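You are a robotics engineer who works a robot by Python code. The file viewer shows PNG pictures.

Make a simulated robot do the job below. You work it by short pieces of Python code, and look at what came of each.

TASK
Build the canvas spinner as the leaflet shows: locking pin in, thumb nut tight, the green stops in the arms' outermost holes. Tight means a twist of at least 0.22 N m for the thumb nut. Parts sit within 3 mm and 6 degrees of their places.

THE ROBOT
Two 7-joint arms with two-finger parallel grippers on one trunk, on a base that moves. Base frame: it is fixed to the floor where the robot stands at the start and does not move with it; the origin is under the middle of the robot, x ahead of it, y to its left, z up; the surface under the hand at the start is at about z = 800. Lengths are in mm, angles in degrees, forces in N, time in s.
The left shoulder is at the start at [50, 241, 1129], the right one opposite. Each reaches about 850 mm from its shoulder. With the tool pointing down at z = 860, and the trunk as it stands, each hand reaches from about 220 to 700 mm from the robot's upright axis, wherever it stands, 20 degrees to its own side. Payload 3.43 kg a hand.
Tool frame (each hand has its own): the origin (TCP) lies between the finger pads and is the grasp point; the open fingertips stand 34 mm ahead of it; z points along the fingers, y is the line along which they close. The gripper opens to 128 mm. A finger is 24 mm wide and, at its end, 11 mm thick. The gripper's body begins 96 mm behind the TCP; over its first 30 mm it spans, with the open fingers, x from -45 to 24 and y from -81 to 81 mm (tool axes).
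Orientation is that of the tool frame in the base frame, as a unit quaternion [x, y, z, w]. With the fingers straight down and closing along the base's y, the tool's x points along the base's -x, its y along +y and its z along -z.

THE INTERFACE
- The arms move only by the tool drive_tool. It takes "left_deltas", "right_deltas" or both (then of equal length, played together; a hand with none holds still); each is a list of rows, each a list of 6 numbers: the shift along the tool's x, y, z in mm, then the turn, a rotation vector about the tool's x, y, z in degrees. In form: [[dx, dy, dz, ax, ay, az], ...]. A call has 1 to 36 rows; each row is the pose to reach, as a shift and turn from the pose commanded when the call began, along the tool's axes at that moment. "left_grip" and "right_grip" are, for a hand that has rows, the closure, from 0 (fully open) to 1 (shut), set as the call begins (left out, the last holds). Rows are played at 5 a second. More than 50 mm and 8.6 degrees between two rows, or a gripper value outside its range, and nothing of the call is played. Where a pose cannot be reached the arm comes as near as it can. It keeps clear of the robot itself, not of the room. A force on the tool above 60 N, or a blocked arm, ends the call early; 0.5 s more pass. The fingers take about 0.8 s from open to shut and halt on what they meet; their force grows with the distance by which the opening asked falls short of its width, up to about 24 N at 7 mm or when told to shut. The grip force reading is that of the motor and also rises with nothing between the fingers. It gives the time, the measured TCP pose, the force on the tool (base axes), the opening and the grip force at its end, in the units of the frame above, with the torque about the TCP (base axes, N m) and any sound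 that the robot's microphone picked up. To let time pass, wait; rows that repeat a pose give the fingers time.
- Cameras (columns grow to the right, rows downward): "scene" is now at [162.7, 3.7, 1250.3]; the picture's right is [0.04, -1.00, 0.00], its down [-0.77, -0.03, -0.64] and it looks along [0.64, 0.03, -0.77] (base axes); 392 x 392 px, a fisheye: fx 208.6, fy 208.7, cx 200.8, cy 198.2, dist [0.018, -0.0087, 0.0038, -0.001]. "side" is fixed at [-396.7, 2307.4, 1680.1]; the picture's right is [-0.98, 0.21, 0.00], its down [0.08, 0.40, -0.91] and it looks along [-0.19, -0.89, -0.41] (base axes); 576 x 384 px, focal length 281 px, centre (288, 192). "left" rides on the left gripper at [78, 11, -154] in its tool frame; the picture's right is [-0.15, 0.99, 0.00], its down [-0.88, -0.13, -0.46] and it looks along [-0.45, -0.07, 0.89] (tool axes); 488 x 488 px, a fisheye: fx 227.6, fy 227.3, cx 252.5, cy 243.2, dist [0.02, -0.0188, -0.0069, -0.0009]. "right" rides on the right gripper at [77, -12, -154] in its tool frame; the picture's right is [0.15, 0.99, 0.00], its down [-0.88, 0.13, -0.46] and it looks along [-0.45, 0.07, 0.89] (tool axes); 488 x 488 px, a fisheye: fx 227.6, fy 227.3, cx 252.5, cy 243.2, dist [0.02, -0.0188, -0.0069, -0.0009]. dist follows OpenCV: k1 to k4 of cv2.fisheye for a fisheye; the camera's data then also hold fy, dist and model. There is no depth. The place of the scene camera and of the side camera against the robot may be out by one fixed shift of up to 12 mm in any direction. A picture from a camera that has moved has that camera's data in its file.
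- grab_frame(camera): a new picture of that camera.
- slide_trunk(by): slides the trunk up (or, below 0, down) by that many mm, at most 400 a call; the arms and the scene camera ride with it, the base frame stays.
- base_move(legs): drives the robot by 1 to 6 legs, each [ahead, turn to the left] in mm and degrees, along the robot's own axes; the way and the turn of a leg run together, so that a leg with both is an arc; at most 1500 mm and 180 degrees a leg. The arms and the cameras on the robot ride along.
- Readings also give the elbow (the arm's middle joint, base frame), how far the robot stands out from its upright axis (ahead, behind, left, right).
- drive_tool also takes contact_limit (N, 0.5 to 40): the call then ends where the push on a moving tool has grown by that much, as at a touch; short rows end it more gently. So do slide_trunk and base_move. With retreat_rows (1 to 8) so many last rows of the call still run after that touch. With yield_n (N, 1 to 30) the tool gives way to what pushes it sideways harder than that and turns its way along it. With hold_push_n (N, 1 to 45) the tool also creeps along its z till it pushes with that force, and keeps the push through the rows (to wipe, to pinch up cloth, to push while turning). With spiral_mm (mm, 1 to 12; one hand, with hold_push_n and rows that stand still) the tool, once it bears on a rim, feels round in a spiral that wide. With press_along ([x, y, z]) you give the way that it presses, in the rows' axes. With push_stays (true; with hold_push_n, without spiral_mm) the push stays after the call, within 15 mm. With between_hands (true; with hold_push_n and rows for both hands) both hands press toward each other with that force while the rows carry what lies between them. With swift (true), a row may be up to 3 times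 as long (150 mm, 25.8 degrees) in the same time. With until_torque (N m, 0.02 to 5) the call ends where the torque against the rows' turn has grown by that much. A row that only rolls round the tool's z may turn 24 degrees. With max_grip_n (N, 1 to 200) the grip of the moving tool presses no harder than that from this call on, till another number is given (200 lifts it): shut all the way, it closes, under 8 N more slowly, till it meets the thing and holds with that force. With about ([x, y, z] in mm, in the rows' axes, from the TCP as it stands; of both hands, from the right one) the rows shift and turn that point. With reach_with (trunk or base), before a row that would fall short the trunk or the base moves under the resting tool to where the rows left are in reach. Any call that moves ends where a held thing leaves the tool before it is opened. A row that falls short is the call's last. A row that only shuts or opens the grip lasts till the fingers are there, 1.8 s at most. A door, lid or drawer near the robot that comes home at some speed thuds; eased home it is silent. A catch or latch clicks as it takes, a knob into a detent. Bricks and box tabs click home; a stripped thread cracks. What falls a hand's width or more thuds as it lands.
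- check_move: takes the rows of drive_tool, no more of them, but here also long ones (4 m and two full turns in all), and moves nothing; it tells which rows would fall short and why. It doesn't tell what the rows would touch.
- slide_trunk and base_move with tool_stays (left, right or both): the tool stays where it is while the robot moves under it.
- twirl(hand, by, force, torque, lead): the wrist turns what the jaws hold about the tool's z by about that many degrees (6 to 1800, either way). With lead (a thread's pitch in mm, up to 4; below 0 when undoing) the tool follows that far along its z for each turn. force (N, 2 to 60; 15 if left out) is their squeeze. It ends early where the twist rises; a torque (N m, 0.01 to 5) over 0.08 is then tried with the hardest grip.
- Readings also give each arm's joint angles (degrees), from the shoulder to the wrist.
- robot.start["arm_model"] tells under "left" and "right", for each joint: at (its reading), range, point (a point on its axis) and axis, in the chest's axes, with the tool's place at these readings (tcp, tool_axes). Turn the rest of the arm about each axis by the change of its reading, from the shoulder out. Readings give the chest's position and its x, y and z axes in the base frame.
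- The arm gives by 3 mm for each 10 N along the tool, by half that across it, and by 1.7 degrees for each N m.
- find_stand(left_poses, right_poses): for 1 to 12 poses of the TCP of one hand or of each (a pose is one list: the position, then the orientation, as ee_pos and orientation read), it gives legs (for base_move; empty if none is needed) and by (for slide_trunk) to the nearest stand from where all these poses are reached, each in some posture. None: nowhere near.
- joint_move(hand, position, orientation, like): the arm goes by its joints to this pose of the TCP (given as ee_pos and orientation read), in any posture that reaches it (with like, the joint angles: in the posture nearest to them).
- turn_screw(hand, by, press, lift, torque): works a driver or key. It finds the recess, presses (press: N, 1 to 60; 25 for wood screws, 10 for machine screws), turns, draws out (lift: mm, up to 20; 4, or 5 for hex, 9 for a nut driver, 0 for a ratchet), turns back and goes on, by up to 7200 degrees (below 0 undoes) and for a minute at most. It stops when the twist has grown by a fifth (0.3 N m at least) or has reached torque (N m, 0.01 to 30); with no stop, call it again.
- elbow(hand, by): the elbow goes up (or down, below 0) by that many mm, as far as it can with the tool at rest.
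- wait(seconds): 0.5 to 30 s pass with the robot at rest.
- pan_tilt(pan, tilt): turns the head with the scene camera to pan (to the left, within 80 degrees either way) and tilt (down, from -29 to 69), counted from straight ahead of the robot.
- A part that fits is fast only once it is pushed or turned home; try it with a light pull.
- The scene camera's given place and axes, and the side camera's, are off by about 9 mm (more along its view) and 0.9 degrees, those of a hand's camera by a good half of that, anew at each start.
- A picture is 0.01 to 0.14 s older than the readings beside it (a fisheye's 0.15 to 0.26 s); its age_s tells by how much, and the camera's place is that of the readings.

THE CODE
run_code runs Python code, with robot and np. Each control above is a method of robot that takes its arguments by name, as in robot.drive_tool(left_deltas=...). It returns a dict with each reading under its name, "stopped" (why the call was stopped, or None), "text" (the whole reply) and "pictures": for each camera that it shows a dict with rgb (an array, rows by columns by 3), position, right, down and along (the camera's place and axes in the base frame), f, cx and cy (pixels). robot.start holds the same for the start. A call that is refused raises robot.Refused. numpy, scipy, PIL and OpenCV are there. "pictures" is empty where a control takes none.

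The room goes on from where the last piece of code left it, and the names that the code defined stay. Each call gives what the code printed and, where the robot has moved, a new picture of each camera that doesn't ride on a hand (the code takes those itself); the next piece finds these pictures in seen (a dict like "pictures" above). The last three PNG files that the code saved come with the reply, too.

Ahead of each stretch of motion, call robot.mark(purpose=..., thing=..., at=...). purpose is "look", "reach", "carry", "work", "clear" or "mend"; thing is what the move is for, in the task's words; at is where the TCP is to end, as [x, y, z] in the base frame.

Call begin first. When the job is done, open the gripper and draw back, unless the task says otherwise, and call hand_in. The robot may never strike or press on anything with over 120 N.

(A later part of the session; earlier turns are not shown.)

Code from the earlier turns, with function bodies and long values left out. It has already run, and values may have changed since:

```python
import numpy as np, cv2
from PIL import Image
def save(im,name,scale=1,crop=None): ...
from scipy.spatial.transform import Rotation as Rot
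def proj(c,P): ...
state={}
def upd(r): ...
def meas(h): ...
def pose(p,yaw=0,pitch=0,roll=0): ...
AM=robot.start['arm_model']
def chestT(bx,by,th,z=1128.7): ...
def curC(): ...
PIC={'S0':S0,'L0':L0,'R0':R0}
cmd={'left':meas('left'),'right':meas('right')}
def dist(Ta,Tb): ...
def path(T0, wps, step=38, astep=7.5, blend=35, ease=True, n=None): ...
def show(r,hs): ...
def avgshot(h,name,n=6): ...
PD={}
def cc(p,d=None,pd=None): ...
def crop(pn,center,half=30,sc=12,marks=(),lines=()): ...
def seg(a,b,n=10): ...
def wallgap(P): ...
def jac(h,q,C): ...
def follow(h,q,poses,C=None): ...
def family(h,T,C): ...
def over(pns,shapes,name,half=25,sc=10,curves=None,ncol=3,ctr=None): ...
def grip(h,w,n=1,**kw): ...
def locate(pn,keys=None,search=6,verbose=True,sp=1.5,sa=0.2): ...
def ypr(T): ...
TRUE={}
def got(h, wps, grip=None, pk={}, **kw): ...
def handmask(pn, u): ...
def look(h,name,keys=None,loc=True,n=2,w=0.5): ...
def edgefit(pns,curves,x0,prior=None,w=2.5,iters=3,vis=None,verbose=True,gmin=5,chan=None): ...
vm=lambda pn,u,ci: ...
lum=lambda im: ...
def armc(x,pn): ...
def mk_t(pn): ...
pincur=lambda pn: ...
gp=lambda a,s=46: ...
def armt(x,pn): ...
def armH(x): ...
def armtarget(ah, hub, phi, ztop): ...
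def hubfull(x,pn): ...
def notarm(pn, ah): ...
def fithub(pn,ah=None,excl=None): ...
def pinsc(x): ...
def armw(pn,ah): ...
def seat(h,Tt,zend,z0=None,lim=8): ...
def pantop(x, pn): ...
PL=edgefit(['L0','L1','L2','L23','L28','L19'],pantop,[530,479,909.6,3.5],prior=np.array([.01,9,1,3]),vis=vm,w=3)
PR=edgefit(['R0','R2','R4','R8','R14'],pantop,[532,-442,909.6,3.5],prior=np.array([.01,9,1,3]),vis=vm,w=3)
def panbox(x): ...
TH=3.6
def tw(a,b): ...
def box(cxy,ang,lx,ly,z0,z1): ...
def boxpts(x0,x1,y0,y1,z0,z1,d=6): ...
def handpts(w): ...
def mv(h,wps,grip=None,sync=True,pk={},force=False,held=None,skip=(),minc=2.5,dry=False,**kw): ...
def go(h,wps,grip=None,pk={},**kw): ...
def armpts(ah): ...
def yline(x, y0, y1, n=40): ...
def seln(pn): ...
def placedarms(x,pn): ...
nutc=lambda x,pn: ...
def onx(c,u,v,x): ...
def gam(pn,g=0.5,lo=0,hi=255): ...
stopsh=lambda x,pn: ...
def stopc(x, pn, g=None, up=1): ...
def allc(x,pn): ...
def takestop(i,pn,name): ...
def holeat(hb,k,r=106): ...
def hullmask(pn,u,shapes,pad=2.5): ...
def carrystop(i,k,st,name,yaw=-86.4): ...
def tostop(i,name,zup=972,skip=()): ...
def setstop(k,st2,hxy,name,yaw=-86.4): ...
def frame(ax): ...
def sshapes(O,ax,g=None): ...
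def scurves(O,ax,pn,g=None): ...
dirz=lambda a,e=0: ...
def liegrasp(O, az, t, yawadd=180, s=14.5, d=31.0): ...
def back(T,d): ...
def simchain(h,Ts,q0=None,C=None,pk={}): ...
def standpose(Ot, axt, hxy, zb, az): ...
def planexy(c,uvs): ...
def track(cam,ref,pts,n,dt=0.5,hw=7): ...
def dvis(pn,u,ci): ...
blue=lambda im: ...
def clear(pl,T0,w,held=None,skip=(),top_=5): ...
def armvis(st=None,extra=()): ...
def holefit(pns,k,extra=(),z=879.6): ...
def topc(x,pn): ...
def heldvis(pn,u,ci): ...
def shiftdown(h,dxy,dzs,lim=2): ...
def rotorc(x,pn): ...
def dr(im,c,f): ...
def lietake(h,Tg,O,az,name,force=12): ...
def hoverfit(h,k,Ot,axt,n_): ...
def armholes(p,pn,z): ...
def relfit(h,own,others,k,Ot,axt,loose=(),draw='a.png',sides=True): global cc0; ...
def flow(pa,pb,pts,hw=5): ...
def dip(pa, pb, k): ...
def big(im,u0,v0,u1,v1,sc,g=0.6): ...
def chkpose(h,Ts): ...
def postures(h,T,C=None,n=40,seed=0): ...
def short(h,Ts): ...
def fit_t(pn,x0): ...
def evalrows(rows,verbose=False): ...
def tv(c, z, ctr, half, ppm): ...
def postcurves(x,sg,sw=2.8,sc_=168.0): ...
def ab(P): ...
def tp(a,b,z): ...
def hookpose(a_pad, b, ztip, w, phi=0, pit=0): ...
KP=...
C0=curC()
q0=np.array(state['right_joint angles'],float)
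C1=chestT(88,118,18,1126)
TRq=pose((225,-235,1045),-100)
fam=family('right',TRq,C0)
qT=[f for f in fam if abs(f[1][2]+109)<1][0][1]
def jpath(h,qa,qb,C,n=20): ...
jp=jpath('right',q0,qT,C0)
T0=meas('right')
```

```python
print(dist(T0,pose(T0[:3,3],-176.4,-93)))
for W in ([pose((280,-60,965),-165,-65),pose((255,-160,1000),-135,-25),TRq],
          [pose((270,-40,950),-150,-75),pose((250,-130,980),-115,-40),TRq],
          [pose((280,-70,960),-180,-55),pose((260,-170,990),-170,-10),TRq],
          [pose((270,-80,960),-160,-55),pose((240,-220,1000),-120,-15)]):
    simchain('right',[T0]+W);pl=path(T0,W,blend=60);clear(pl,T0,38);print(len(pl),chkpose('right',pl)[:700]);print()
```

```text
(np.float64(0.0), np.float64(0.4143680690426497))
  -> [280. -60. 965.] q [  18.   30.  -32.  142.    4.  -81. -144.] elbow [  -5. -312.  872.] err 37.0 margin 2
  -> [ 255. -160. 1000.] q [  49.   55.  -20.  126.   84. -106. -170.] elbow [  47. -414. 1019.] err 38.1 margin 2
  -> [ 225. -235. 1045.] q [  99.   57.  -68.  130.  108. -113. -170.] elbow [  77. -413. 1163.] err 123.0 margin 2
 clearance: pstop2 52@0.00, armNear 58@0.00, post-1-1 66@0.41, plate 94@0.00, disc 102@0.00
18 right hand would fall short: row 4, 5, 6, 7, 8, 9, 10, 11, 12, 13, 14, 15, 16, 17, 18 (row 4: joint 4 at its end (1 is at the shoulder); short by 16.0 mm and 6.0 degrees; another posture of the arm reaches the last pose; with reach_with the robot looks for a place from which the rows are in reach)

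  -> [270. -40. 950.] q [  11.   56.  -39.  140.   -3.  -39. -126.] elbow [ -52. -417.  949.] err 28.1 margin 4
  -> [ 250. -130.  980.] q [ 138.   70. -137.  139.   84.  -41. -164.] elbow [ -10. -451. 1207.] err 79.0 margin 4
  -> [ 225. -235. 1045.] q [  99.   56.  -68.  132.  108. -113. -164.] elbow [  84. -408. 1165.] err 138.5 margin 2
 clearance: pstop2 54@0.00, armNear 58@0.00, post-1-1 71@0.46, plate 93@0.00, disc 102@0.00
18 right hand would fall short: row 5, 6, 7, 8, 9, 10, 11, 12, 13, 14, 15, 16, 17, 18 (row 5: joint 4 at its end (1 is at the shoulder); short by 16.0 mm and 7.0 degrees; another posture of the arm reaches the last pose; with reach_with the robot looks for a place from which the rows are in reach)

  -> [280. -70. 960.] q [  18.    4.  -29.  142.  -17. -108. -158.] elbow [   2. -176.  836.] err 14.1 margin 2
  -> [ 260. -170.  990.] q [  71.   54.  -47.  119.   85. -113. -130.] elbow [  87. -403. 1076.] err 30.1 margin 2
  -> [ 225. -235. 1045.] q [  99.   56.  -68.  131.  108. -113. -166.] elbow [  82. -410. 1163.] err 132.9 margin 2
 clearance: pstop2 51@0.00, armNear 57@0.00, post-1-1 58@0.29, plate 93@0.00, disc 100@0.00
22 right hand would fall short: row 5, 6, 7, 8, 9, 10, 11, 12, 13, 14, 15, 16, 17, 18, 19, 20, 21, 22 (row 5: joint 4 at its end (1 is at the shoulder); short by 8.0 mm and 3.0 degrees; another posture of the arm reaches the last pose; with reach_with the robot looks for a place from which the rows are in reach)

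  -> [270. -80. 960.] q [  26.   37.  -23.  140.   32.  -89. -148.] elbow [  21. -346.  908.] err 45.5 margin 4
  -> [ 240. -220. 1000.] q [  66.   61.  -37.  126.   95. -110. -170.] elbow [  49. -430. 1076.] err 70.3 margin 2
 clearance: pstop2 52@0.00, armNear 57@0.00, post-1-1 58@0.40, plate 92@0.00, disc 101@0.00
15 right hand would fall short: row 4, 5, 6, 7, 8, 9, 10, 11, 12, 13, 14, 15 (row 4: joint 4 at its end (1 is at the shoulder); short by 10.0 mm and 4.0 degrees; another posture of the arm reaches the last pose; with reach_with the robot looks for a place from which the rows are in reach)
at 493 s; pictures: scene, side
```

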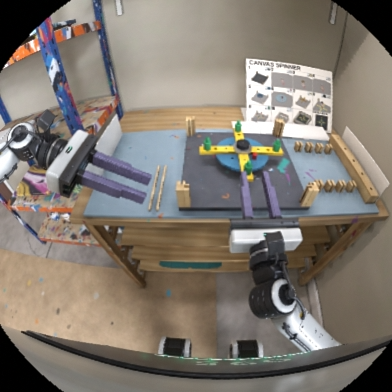

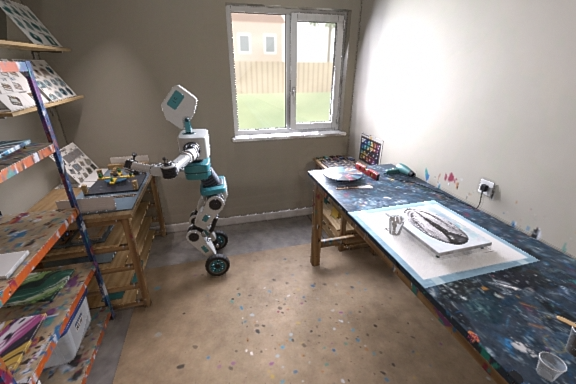

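```python
TRq=pose((235,-230,1045),-275)
for W in ([pose((325,10,985),-185,-65),pose((315,-90,1015),-220,-28),TRq],
          [pose((335,0,990),-195,-68),pose((320,-110,1010),-235,-30),TRq],
          [pose((330,20,980),-180,-60),pose((310,-80,1000),-210,-20),TRq]):
    simchain('right',[T0]+W);pl=path(T0,W,blend=60);clear(pl,T0,38);print(len(pl),chkpose('right',pl)[:700]);print()
```

```text
-> [325.  10. 985.] q [  15.  -12.  -38.  129.  -41.  -92. -158.] elbow [-20. -87. 840.] err 0.0 margin 11
  -> [ 315.  -90. 1015.] q [  31.  -20.  -12.  116.  -45. -112. -154.] elbow [ 51. -54. 886.] err 104.4 margin 3
  -> [ 235. -230. 1045.] q [ 108.  -20.   84.   90. -108. -112. -156.] elbow [ 170.  -74. 1221.] err 176.1 margin 3
 clearance: pstop2 45@0.07, armNear 56@0.00, post-1-1 91@0.40, plate 97@0.00, disc 98@0.00
20 every row is in reach

  -> [335.   0. 990.] q [  14.  -18.  -38.  123.  -55.  -88. -153.] elbow [-29. -60. 847.] err 0.1 margin 5
  -> [ 320. -110. 1010.] q [  30.  -21.  -10.  112.  -53. -108. -144.] elbow [ 50. -51. 887.] err 113.8 margin 2
  -> [ 235. -230. 1045.] q [ 106.  -21.   82.   92. -107. -113. -157.] elbow [ 171.  -70. 1212.] err 176.3 margin 2
 clearance: pstop2 39@0.07, armNear 56@0.00, post-1-1 83@0.43, plate 97@0.00, disc 97@0.02
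20 right hand would fall short: row 9, 10, 11, 12, 13, 14, 15, 16, 17, 18, 19, 20 (row 9: the arm would meet the robot's body; short by 16.0 mm and 8.0 degrees; another posture of the arm reaches the last pose; with reach_with the robot looks for a place from which the rows are in reach)

  -> [330.  20. 980.] q [  19.  -12.  -36.  128.  -32.  -97. -160.] elbow [  2. -91. 847.] err 0.1 margin 11
  -> [ 310.  -80. 1000.] q [  25.  -17.  -11.  118.  -33. -109. -157.] elbow [ 30. -68. 868.] err 136.7 margin 6
  -> [ 235. -230. 1045.] q [ 154.  -17.  141.  106. -146.  -70. -130.] elbow [  35.  -84. 1387.] err 209.0 margin 6
 clearance: pstop2 42@0.10, armNear 55@0.00, post-1-1 84@0.52, plate 96@0.00, disc 97@0.02
21 every row is in reach
at 493 s; pictures: scene, side
```

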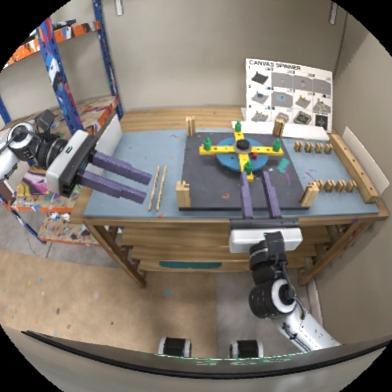

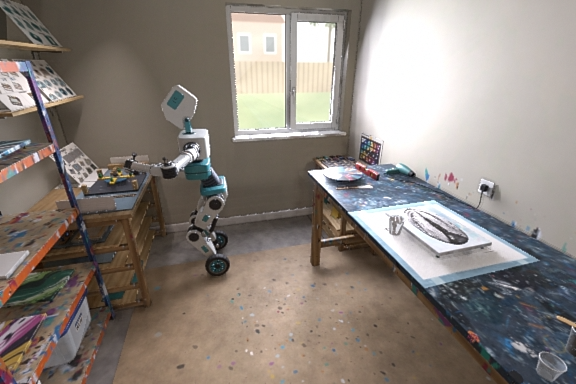

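```python
rs=np.random.RandomState(1);rg=np.array(AM['right']['range']);res=[]
import time;t0=time.time()
for i in range(400):
    if time.time()-t0>40: break
    a=(rs.uniform(310,350),rs.uniform(-80,10),rs.uniform(965,1000),rs.uniform(-185,-145),rs.uniform(-85,-55))
    b=(rs.uniform(290,360),rs.uniform(-190,-80),rs.uniform(990,1040),rs.uniform(-215,-150),rs.uniform(-45,-10))
    W=[pose(a[:3],a[3],a[4]),pose(b[:3],b[3],b[4]),TRq]
    pl=path(T0,W,blend=70);o=follow('right',q0,pl)
    e=max(x[2] for x in o);mg=min(np.min(np.minimum(q-rg[:,0],rg[:,1]-q)) for q,_,_ in o);dq=max(np.abs(x[0]-y[0]).max() for x,y in zip(o[:-1],o[1:]))
    if e<1: res.append((mg,dq,len(pl),np.round(a),np.round(b),o[-1][0].round(),min(wallgap(x[1]) for x in o)))
res.sort(key=lambda r:-r[0]+0.3*r[1]);print(i,len(res))
for r_ in res[:8]: print(r_)
```

```text
249 139
(np.float64(2.2365889214075025), np.float64(17.68465173791936), 27, array([ 333.,    2.,  970., -151.,  -60.]), array([ 325., -186.,  997., -155.,  -43.]), array([ 101.,   64.,  -74.,  110.,  104., -113.,  -34.]), np.float64(139.02150283301063))
(np.float64(2.1384637906397757), np.float64(17.361804042479697), 25, array([ 310.,    8.,  978., -146.,  -67.]), array([ 348., -127., 1021., -196.,  -24.]), array([ 100.,   64.,  -73.,  110.,  104., -113.,  -33.]), np.float64(139.19336568871654))
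(np.float64(2.0642622715038783), np.float64(17.129480542220726), 25, array([ 320.,    2.,  967., -147.,  -68.]), array([ 316.,  -81.,  993., -181.,  -44.]), array([ 100.,   64.,  -73.,  110.,  104., -113.,  -33.]), np.float64(139.220554359194))
(np.float64(2.112308015925109), np.float64(17.308278346484116), 26, array([ 313.,    1.,  972., -152.,  -59.]), array([ 324., -124., 1016., -174.,  -15.]), array([ 100.,   64.,  -73.,  110.,  104., -113.,  -33.]), np.float64(139.19304854693735))
(np.float64(2.184952417206432), np.float64(17.727508224612905), 26, array([ 318.,   -5.,  973., -160.,  -64.]), array([ 342., -147., 1028., -156.,  -24.]), array([ 101.,   64.,  -73.,  110.,  104., -113.,  -33.]), np.float64(139.1595366399335))
(np.float64(2.1099754925593714), np.float64(17.679736521281555), 24, array([ 342.,    7.,  976., -157.,  -59.]), array([ 353., -181.,  992., -204.,  -14.]), array([ 100.,   64.,  -73.,  110.,  104., -113.,  -33.]), np.float64(139.20512028327113))
(np.float64(2.1092024983571775), np.float64(17.803041781364982), 27, array([ 312.,  -36.,  973., -147.,  -57.]), array([ 333.,  -83., 1007., -157.,  -30.]), array([ 101.,   64.,  -73.,  110.,  104., -113.,  -33.]), np.float64(139.13261784851534))
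(np.float64(2.176910135805599), np.float64(18.123907816867586), 25, array([ 314.,  -12.,  995., -151.,  -58.]), array([ 317., -141.,  995., -200.,  -11.]), array([ 101.,   64.,  -73.,  110.,  104., -113.,  -33.]), np.float64(139.15509547098372))
at 493 s; pictures: none, as the robot has not moved
```

```python
TRq=pose((240,-230,1010),-275)
W=[pose((318,0,974),-150,-66),pose((325,-120,1000),-178,-28),TRq]
simchain('right',[T0]+W)
robot.mark(purpose='clear',thing='green stops',at=[240,-230,1010])
r=go('right',W,grip=0,pk=dict(blend=70,astep=8.0))
```

```text
-> [318.   0. 974.] q [  25.   33.  -33.  138.   20.  -71. -150.] elbow [  23. -325.  893.] err 0.0 margin 5
  -> [ 325. -120. 1000.] q [  67.   42.  -45.  120.   60. -111. -122.] elbow [ 122. -359. 1045.] err 0.2 margin 4
  -> [ 240. -230. 1010.] q [  87.   63.  -63.  112.   98. -113.  -34.] elbow [  53. -433. 1127.] err 0.3 margin 2
 pred right end q [  87.   63.  -63.  112.   98. -113.  -34.] elbow [  53. -433. 1127.] min margin 2 max err 0.3 min wall gap 139 rows 24
 clearance: pstop2 44@0.09, armNear 55@0.00, post-1-1 65@0.42, plate 94@0.00, disc 98@0.00
t=497.9 stopped=None
 right pos [240.6, -230.4, 1011.1] F [0.7, 0.0, -0.1] Tq [0.01, -0.04, -0.02] open 0.1 gf 0.1 q [94.6, 64.4, -72.0, 111.0, 100.5, -110.0, -34.6] elbow [49.0, -435.0, 1137.4]
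 right joints allow a turn about the tool's z of: [200.0, -130.0]
at 498 s; pictures: scene, side
```

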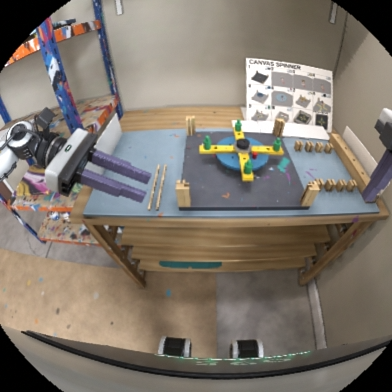

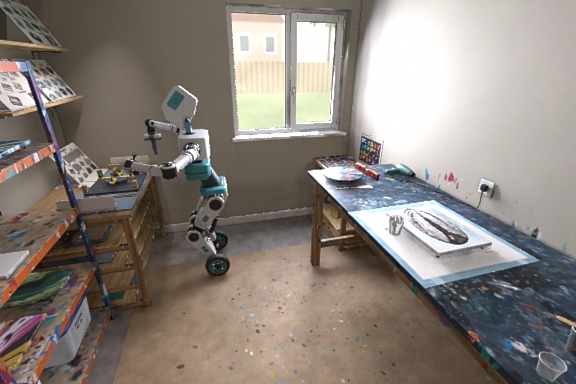

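```python
def arc(C,L,ang,t):
    a=np.radians(ang*t)
    D=np.eye(4);D[:3,:3]=Rot.from_euler('z',a).as_matrix()
    if abs(ang)>1e-6: R_=L/np.radians(ang);D[:2,3]=[R_*np.sin(a),R_*(1-np.cos(a))]
    else: D[0,3]=L*t
    return C@D
C0=curC();print(C0[:3,3],state['robot x, y, heading'])
LEG=[258,16.5]
Cs=[arc(C0,*LEG,t) for t in np.linspace(0,1,11)];C1=Cs[-1];print(C1[:3,3],np.degrees(np.arctan2(C1[1,0],C1[0,0])),ab(C1[:3,3]))
for h in('left','right'):
    Ts=[C@np.linalg.inv(C0)@meas(h) for C in Cs];print(h,Ts[-1][:3,3].round(),'elbow',(C1@np.linalg.inv(C0)@np.r_[state[h+'_elbow'],1]).round(),state[h+'_elbow']);clear(Ts[1:],Ts[0],state[h+'_opening'])
for k,T in(('graspL',pose((530,481.6,915),4.1)),('graspL180',pose((530,481.6,915),184.1)),('slotL',pose(tp(0,168,935),TH)),('slotL180',pose(tp(0,168,935),TH+180)),('high',pose((510,300,1030),TH))):
    print(k)
    for mg,q,el in family('left',T,C1)[1::2]: print('   mg %.0f'%mg,q.round(),el.round())
```

```text
[-168.1   71.8 1123.3] [-167.4, 67.9, 1.5]
[  85.15  116.21 1123.33] 18.19613734694369 [-410.2   123.61]
left [428. 404. 990.] elbow [  68.  671. 1100.    1.] [-26.5, 608.8, 1100.2]
 clearance: panelL 87@0.97, post-1+1 88@0.03, shelfpost 89@0.97, plate 145@0.03, table 152@0.03
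right [ 563.  -57. 1011.] elbow [ 437. -308. 1137.    1.] [49.0, -435.0, 1137.4]
 clearance: pstop3 55@0.75, post-1-1 82@0.32, pstop0 86@0.98, nut 93@0.98, armRight 95@0.73
graspL
   mg 14 [ 119.   27. -133.   81.  -58.   69. -156.] [ 257.  562. 1250.]
   mg 22 [ 105.   34. -109.   81.  -76.   82. -150.] [ 253.  593. 1188.]
   mg 20 [  90.   36.  -85.   81.  -91.   95. -149.] [ 255.  601. 1125.]
   mg 7 [  75.   32.  -61.   81. -106.  108. -151.] [ 262.  586. 1063.]
graspL180
   mg 14 [ 119.   27. -133.   81.  -58.   69.   24.] [ 257.  562. 1250.]
   mg 33 [ 105.   34. -109.   81.  -76.   82.   30.] [ 253.  593. 1188.]
   mg 20 [ 90.  36. -85.  81. -91.  95.  31.] [ 255.  601. 1125.]
   mg 7 [  75.   32.  -61.   81. -106.  108.   29.] [ 262.  586. 1063.]
slotL
   mg 18 [ 125.   -5. -121.   87.  -49.   64. -122.] [ 317.  400. 1289.]
   mg 25 [ 104.    2.  -97.   87.  -76.   85. -112.] [ 347.  449. 1195.]
   mg 9 [  83.    0.  -73.   87.  -99.  106. -111.] [ 355.  442. 1089.]
slotL180
   mg 18 [ 125.   -5. -121.   87.  -49.   64.   58.] [ 317.  401. 1289.]
   mg 25 [104.   2. -97.  87. -76.  85.  68.] [ 347.  449. 1195.]
   mg 9 [ 83.   1. -73.  87. -99. 106.  69.] [ 355.  442. 1089.]
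high
   mg 14 [ 139.    5. -133.   85.  -34.   71. -145.] [ 257.  440. 1348.]
   mg 30 [ 123.   15. -109.   85.  -57.   85. -132.] [ 285.  499. 1283.]
   mg 14 [ 105.   17.  -85.   85.  -76.  101. -125.] [ 312.  518. 1206.]
at 498 s; pictures: none, as the robot has not moved
```

```python
robot.mark(purpose='reach',thing='white panels',at=[428,404,990])
r=robot.base_move(legs=[[258,16.5]]);upd(r);show(r,['left','right']);print(r['robot x, y, heading'],r['chest position'],r['stands out'])
for h in('left','right'): cmd[h]=meas(h)
print(np.degrees(np.arctan2(curC()[1,0],curC()[0,0])))
avgshot('scene','S33');avgshot('left','L70',3);avgshot('right','R81',3)
for pn in('S33','L70','R81'):
    PIC[pn]['T0']=PIC[pn].get('T',np.eye(4)).copy();locate(pn,search=8,sp=4,sa=0.5)
save(PIC['S33'],'s.png',2.5);save(PIC['L70'],'a.png',2);save(PIC['R81'],'b.png',2)
```

```text
t=500.0 stopped=None
 left pos [430.3, 402.6, 988.7] F [-0.2, 0.2, 0.8] Tq [0.01, 0.01, 0.01] open 36.0 gf 0.0 q [74.4, 72.9, -74.9, 109.4, -40.5, 60.1, -68.0] elbow [75.7, 668.8, 1101.7]
 right pos [566.0, -58.2, 1011.4] F [0.2, -0.2, -0.3] Tq [0.01, -0.02, -0.01] open 0.1 gf 0.1 q [94.5, 64.4, -71.9, 111.3, 100.4, -109.9, -34.5] elbow [439.3, -307.3, 1141.1]
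[90.4, 117.8, 18.1] [90.0, 115.6, 1123.0] [478.0, 280.0, 596.0, 580.0]
18.076220760490067
S33 n 24 med 0.15 max 0.37 delta [ 0.4   0.08  0.89  0.09 -0.16 -0.  ] true-read at tip [ 1.26  1.31 -1.06]
L70 n 7 med 0.18 max 0.30 delta [0.8  3.02 0.23 0.11 0.03 0.05] true-read at tip [-1.24  1.87 -1.69]
R81 n 22 med 0.16 max 0.42 delta [-0.28  0.11 -1.47  0.19  0.04 -0.08] true-read at tip [ 0.58 -1.09  1.08]
at 500 s; pictures: scene, side, s.png, a.png, b.png
```

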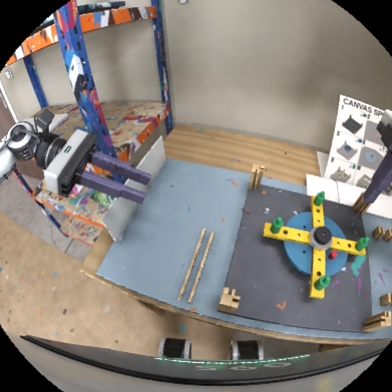

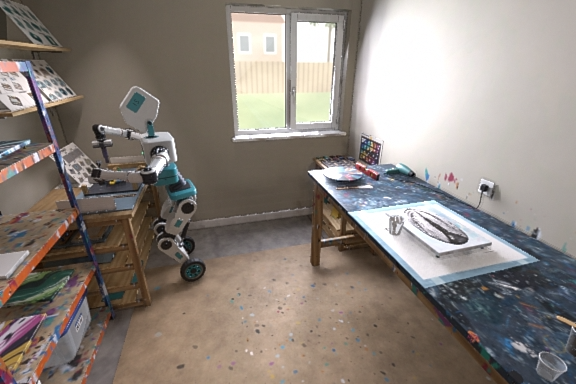

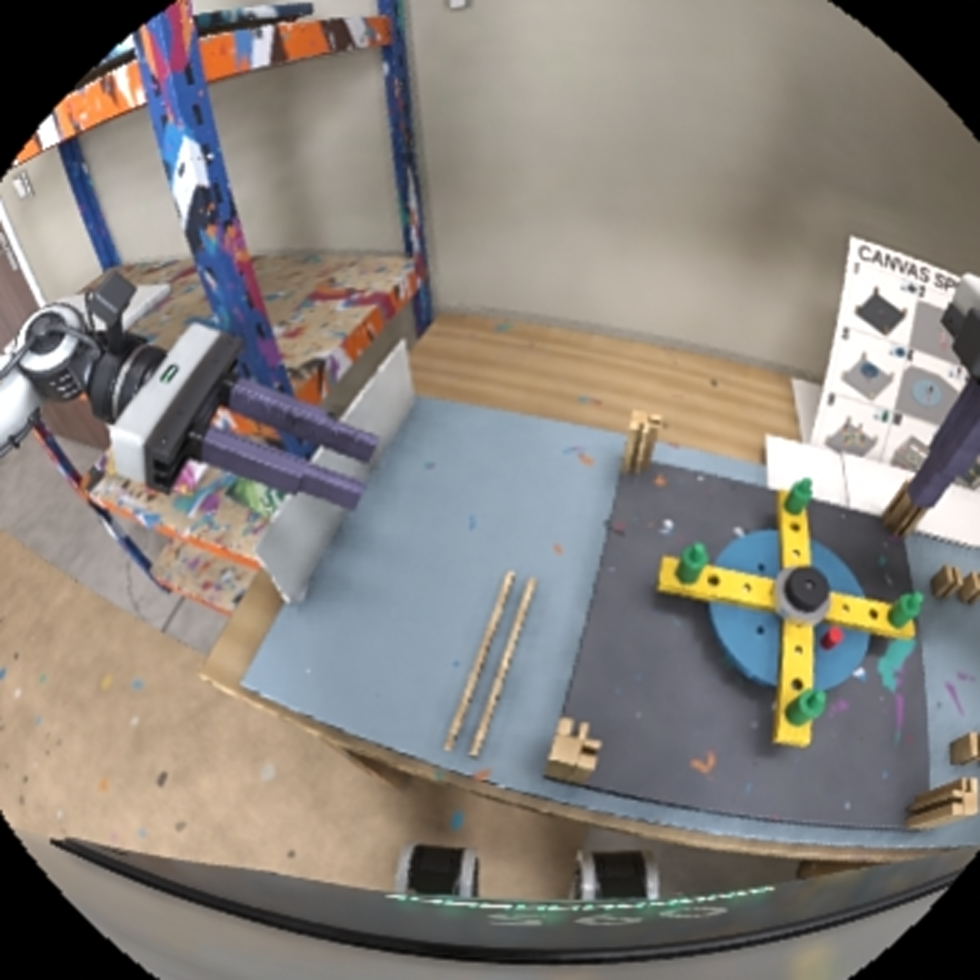

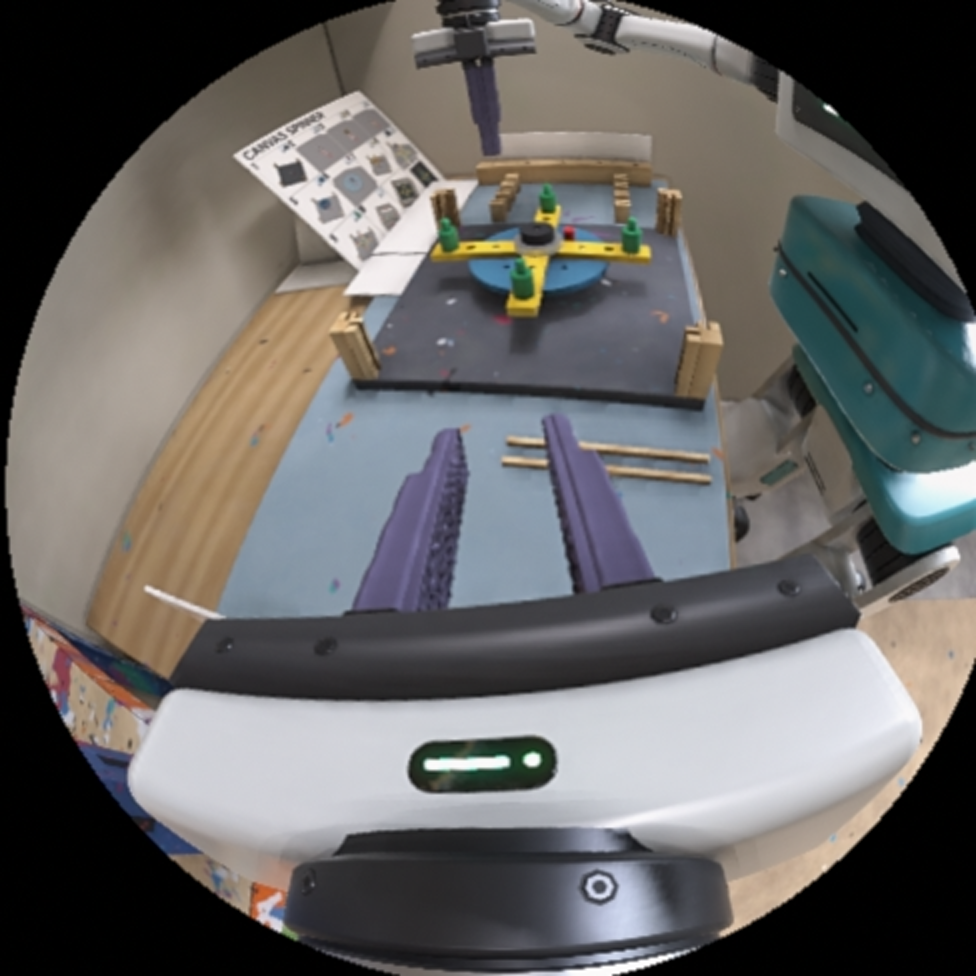

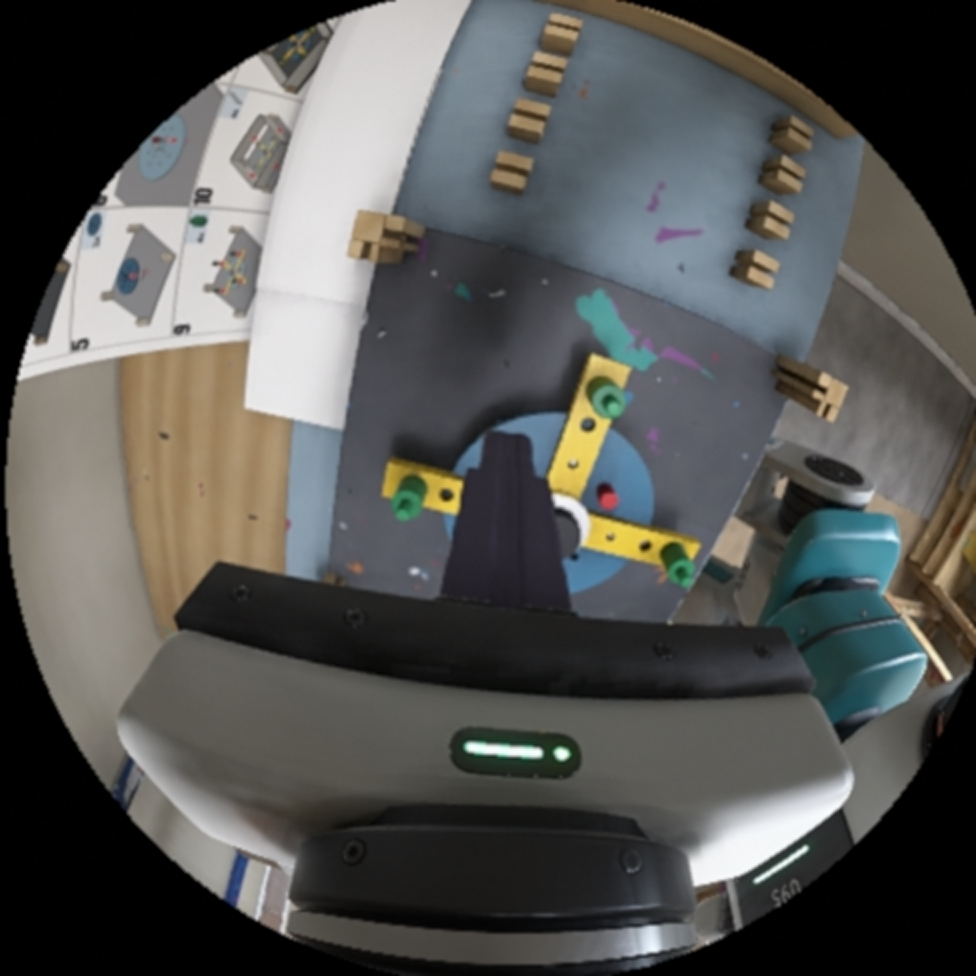

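```python
print(PL,PR)
def pcorn(x,L=320,H=100):
    d=dirz(x[3]);O=np.array(x[:3]);Z=np.array([0,0,H]);return np.array([O-L/2*d,O+L/2*d,O+L/2*d-Z,O-L/2*d-Z])
allp=[k for k in PIC if k in PD and k[0] in 'LRS' and not k.endswith(('t','g'))]
for i in(0,1):
    P=pcorn(PL)[i];cand=[]
    for pn in allp:
        c=cc(pn);v=c['position']-P;d=np.linalg.norm(v);u=proj(c,P)
        if (P-c['position'])@c['along']>0.3*d and handmask(pn,u)[0]: cand.append((round(d),pn))
    cand=sorted(cand)[:12];print(cand)
    over([p for _,p in cand],None,'ab'[i]+'.png',half=20,sc=9,curves=lambda pn:panbox(PL),ncol=4,ctr=P)
```

```text
[530.   481.55 910.23   4.1 ] [ 532.   -442.83  909.22    3.47]
[(286, 'L41'), (286, 'L42'), (286, 'L43'), (286, 'L44'), (286, 'L45'), (286, 'L46'), (286, 'L47'), (336, 'L1'), (429, 'L48'), (462, 'S33'), (500, 'S4'), (503, 'S5')]
[(373, 'L70'), (452, 'L2'), (452, 'L2b'), (575, 'L0'), (621, 'R64'), (624, 'R63'), (630, 'R62'), (644, 'S33'), (663, 'S4'), (665, 'S5'), (665, 'S6'), (667, 'S2')]
at 500 s; pictures: a.png, b.png
```

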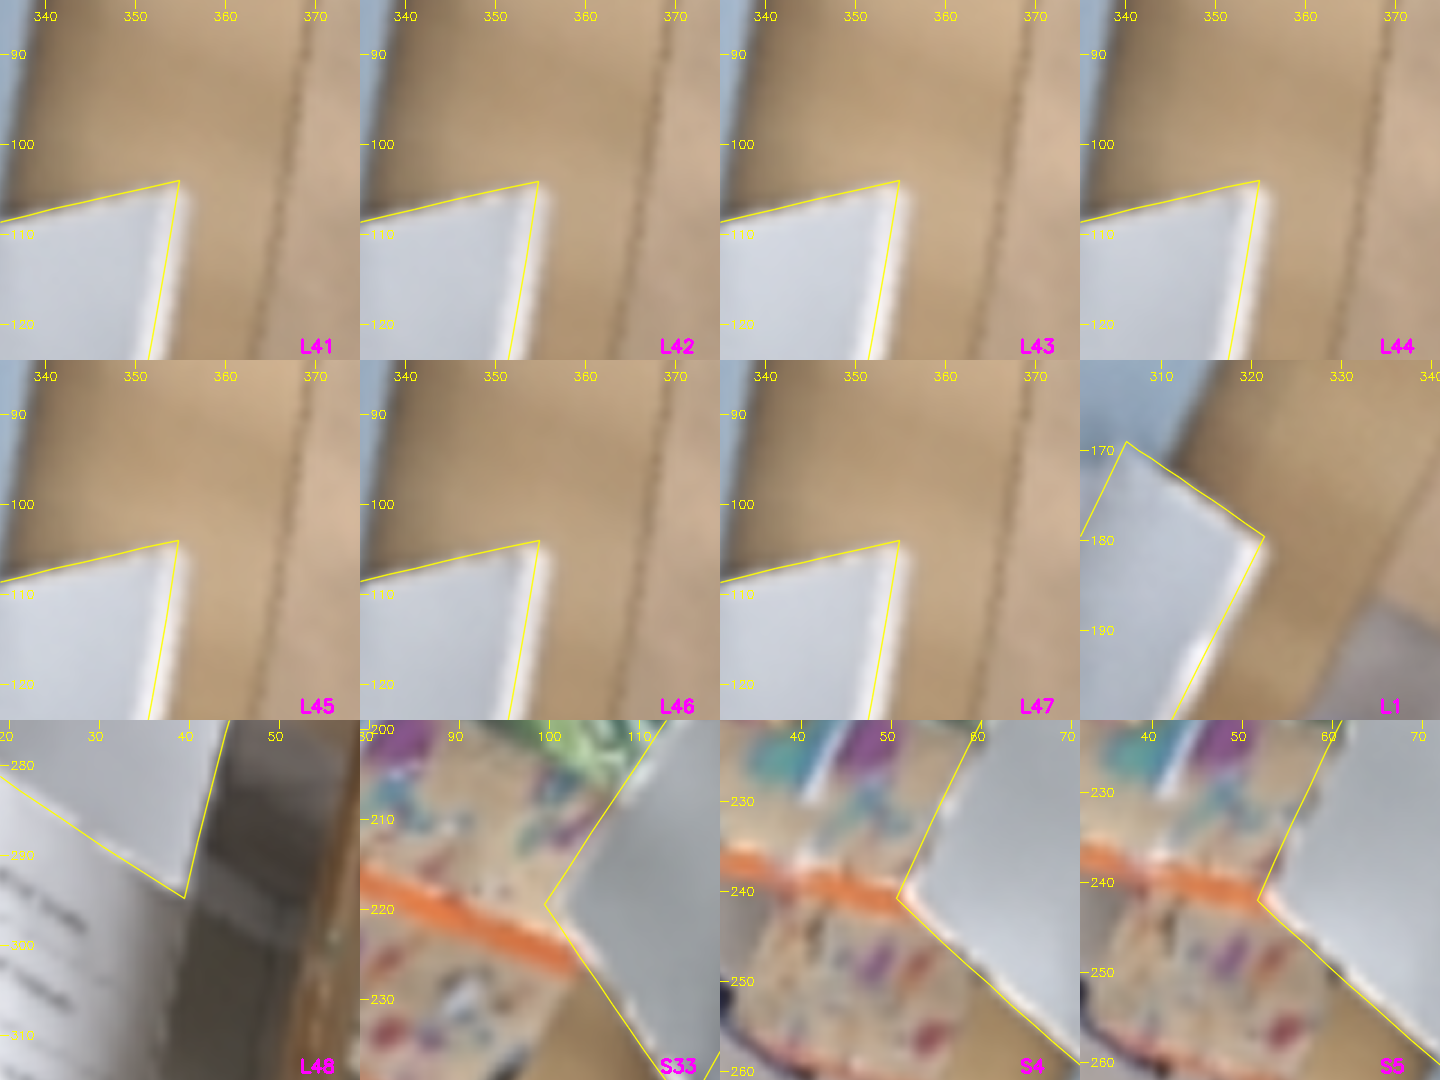

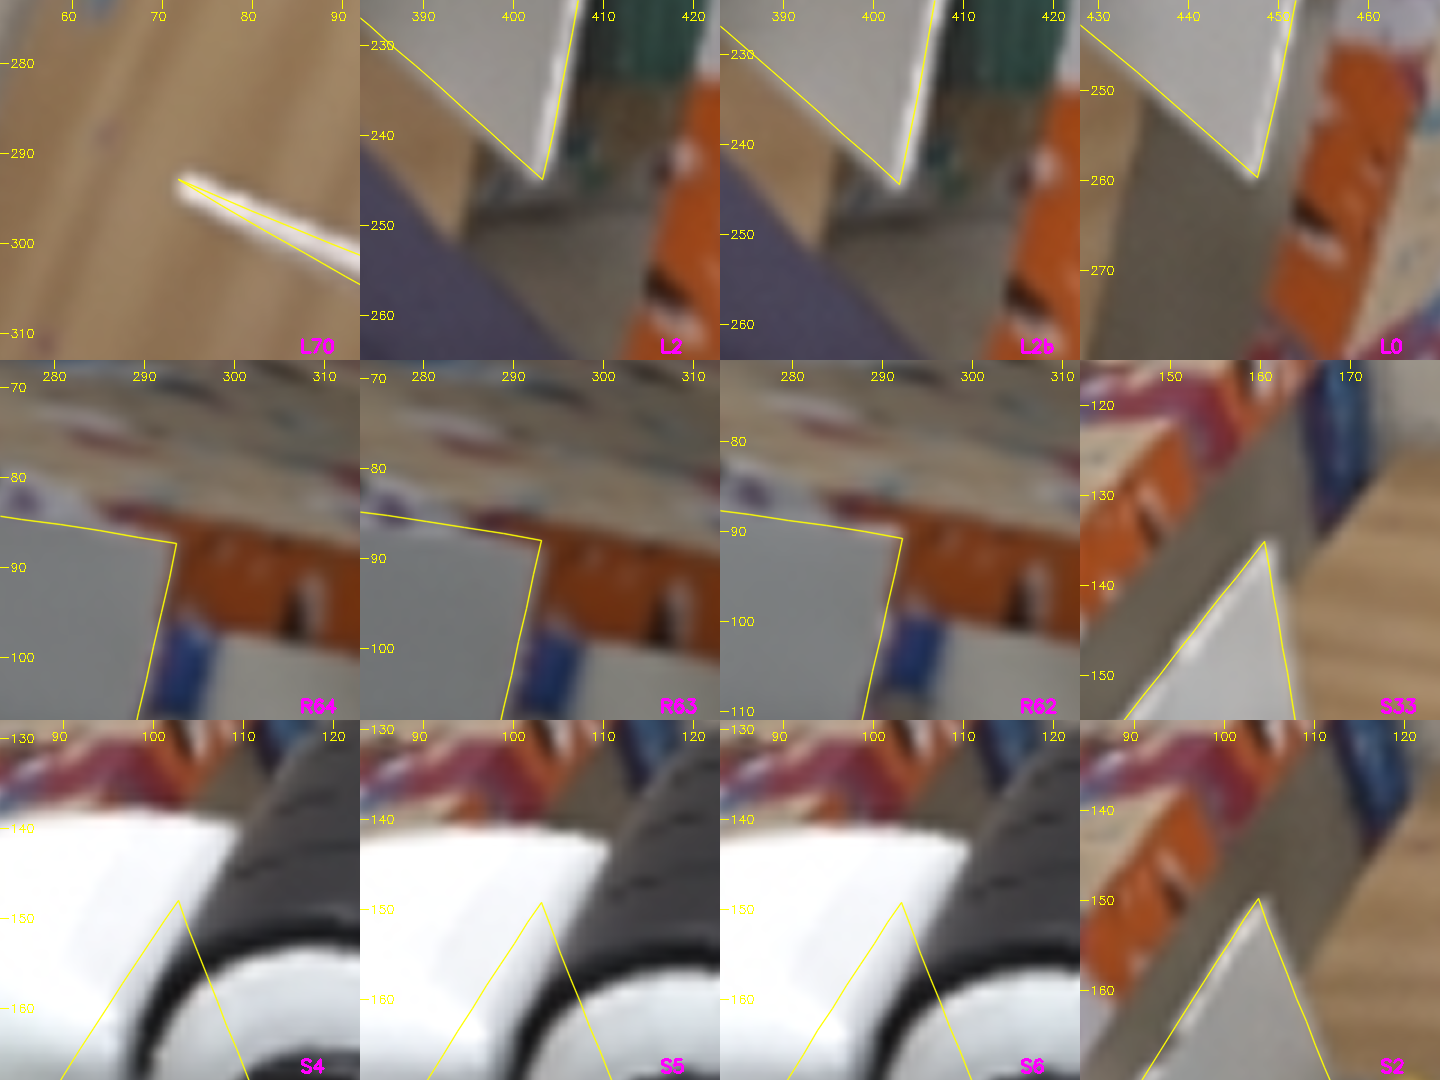

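```python
HL=pose((530,481.6,966),184.1)
W=[pose((470,440,1000),150,-20),HL]
simchain('left',[meas('left')]+W)
robot.mark(purpose='reach',thing='left white panel',at=[530,481.6,915])
r=go('left',W,grip=36,pk=dict(blend=60))
if r:
    look('left','L71');save(PIC['L71'],'a.png',2)
```

```text
-> [ 470.  440. 1000.] q [100.  56. -84. 113. -82.  82.  10.] elbow [ 162.  653. 1159.] err 0.2 margin 28
  -> [530. 482. 966.] q [101.  36. -92.  81. -82.  95.  31.] elbow [ 255.  600. 1171.] err 0.2 margin 20
 pred left end q [101.  36. -92.  81. -82.  95.  31.] elbow [ 255.  600. 1171.] min margin 20 max err 0.2 min wall gap 1159 rows 14
 clearance: panelL 26@0.97, shelfpost 35@0.97, table 120@0.97, post-1+1 207@0.00, plate 222@0.00
t=503.4 stopped=None
 left pos [530.5, 482.3, 966.1] F [-0.4, -1.4, -1.6] Tq [-0.02, 0.02, -0.04] open 36.0 gf 0.0 q [100.6, 36.4, -91.9, 81.0, -82.1, 95.7, 30.9] elbow [255.0, 601.1, 1172.1]
 left joints allow a turn about the tool's z of: [200.0, -140.0]
 wait: F [0.3, -0.8, 0.0] Tq [-0.02, 0.01, 0.0] open 36.0 gf 0.0 []
L71 n 4 med 0.17 max 0.31 delta [ 1.19  0.29 -0.07 -0.06  0.11 -0.04] true-read at tip [-0.53 -1.53  0.27]
 true [531.27 482.77 966.3 ] ypr [-175.84    0.05    0.12] read [530.1 482.8 965.8]
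at 504 s; pictures: scene, side, a.png
```

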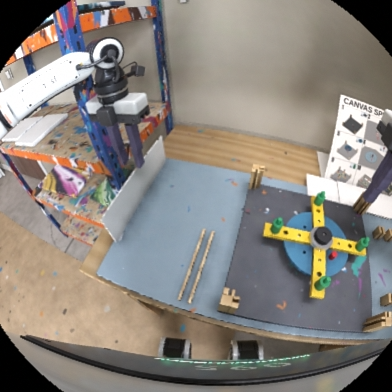

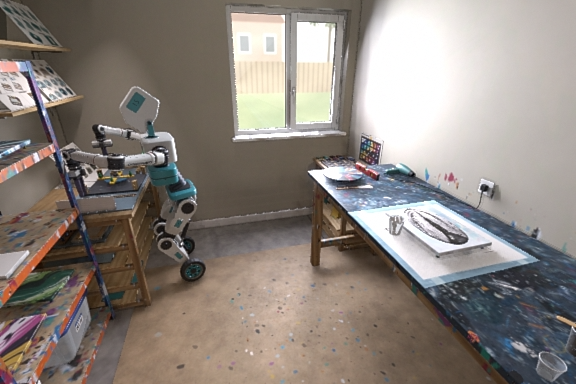

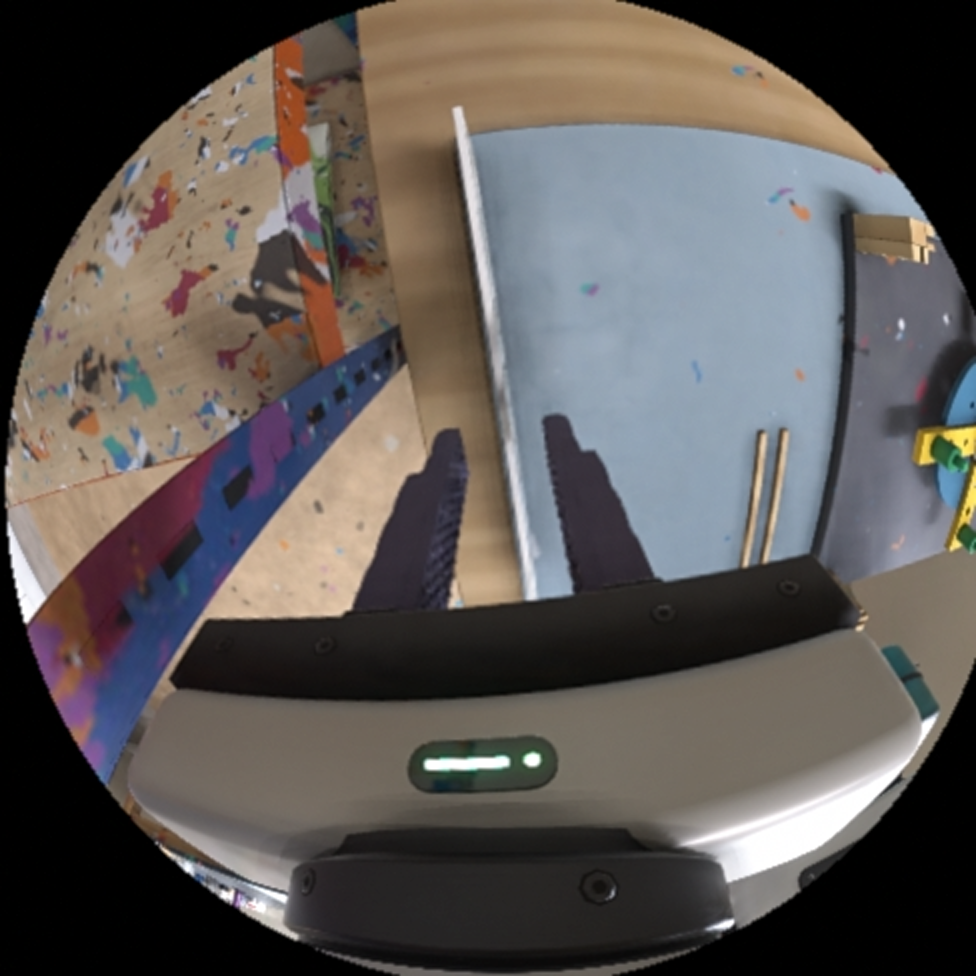

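```python
def pface(x,t=3.0,L=319,s0=-60,s1=155):
    d=dirz(x[3]);n=np.array([-d[1],d[0],0]);O=np.array(x[:3])
    return [seg(O+s0*d+t/2*n,O+s1*d+t/2*n,60),seg(O+s0*d-t/2*n,O+s1*d-t/2*n,60),seg(O+L/2*d-0.8*n,O+L/2*d+0.8*n,4)]
f_=lambda y,pn:pface([y[0],y[1],909.6,y[2]],y[3])
y=edgefit(['L71'],f_,[530,481.6,4.1,3.0],np.array([5,5,2,2.]),w=2,vis=vm,chan=lum)
ims=[]
for s_ in(150,80,0,-50):
    P=np.array([y[0],y[1],909.6])+s_*dirz(y[2]);c=cc('L71')
    ims.append(crop('L71',proj(c,P),16,12,lines=[(proj(c,Q),(255,0,0)) for Q in f_(y,0)]))
    ims.append(crop('L71',proj(c,P),16,12))
Image.fromarray(np.vstack([np.hstack(ims[::2]),np.hstack(ims[1::2])])).save('a.png')
print(np.linalg.inv(TRUE['left'])@np.r_[y[:2],909.6,1])
```

```text
fit [531.07 480.99   4.     6.09] n 123 med res 0.16 px
[-0.28  1.64 56.7   1.  ]
at 504 s; pictures: a.png
```

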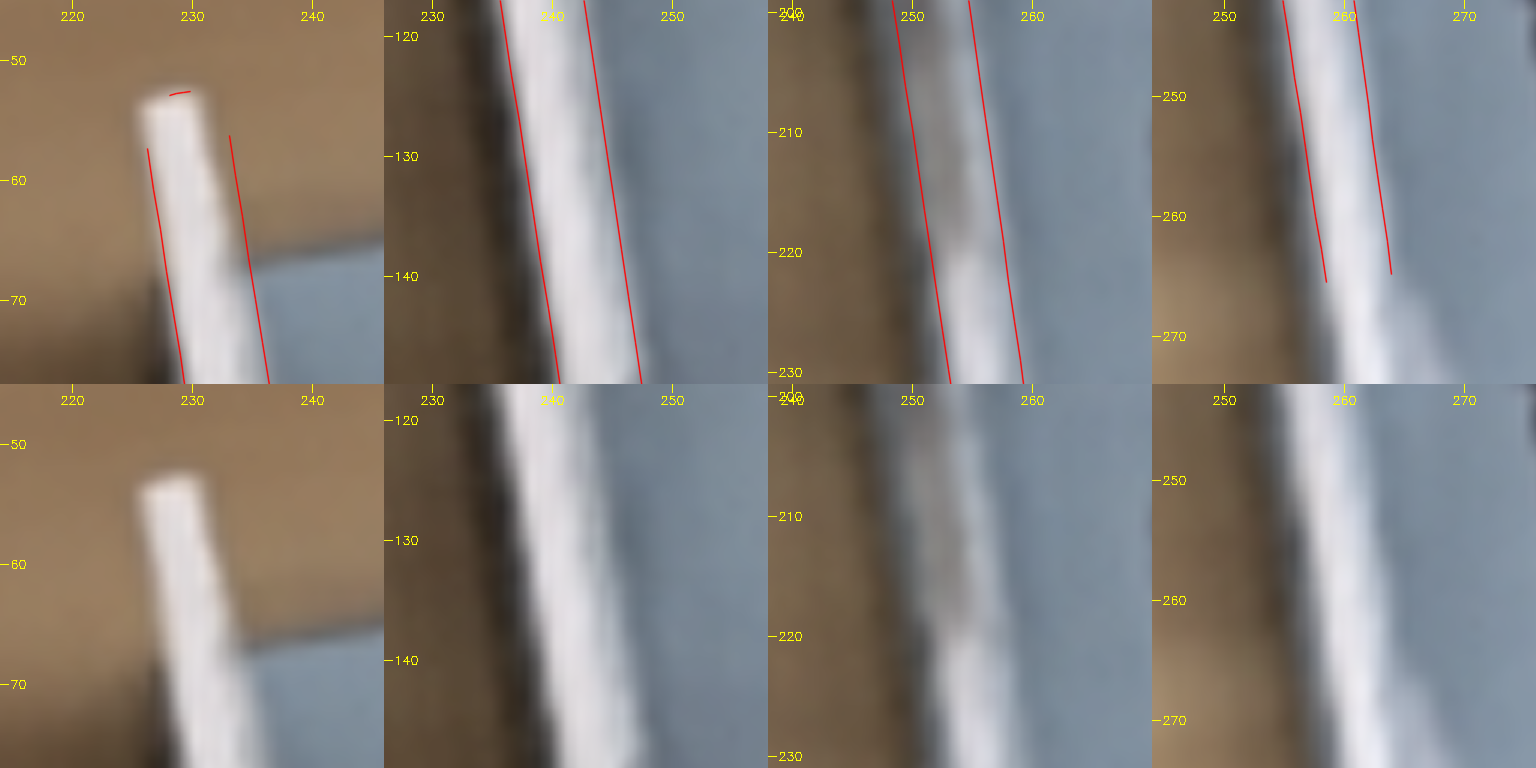

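```python
GL=pose((531.0,481.7,905),184.05)
r=got('left',[GL],skip=('panelL',),pk=dict(step=25))
if r:
    robot.mark(purpose='reach',thing='left white panel',at=[531,481.7,905])
    r=grip('left',0,max_grip_n=7)
    r=grip('left',0,max_grip_n=20)
    look('left','L72');save(PIC['L72'],'a.png',2)
```

```text
pred left end q [ 95.  37. -94.  83. -86.  89.  32.] elbow [ 256.  604. 1143.] min margin 20 max err 0.1 min wall gap 1160 rows 4
 clearance: shelfpost 34@0.00, table 59@0.88, post+1+1 247@0.88, plate 255@0.88, pstop1 287@0.88
t=505.0 stopped=None
 left pos [529.6, 480.9, 901.6] F [-0.2, 0.3, 0.0] Tq [0.0, -0.01, -0.03] open 36.0 gf 0.0 q [94.5, 37.0, -94.0, 83.0, -86.2, 89.2, 31.8] elbow [254.8, 602.6, 1140.9]
 left joints allow a turn about the tool's z of: [200.0, -140.0]
t=507.6 stopped=None
 left pos [529.7, 480.9, 901.6] F [0.0, 0.7, -1.1] Tq [-0.02, -0.01, 0.02] open 3.8 gf 10.2 q [94.5, 37.0, -94.0, 83.0, -86.2, 89.2, 31.8] elbow [254.8, 602.6, 1140.9]
 left joints allow a turn about the tool's z of: [200.0, -140.0]
t=507.9 stopped=None
 left pos [529.7, 480.9, 901.6] F [-0.3, -0.3, 0.8] Tq [-0.01, 0.02, -0.04] open 3.7 gf 23.5 q [94.5, 37.0, -94.0, 83.0, -86.2, 89.2, 31.8] elbow [254.8, 602.6, 1140.9]
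 left joints allow a turn about the tool's z of: [200.0, -140.0]
 wait: F [0.4, 0.4, 1.0] Tq [-0.01, 0.02, 0.02] open 3.8 gf 23.8 []
L72 n 2 med 0.30 max 0.30 delta [ 0.92 -0.18 -0.16 -0.05  0.06 -0.1 ] true-read at tip [-0.   -1.12  0.13]
 true [531.41 481.1  903.2 ] ypr [-175.87    0.13    0.09] read [529.7 480.9 901.6]
at 508 s; pictures: scene, side, a.png
```

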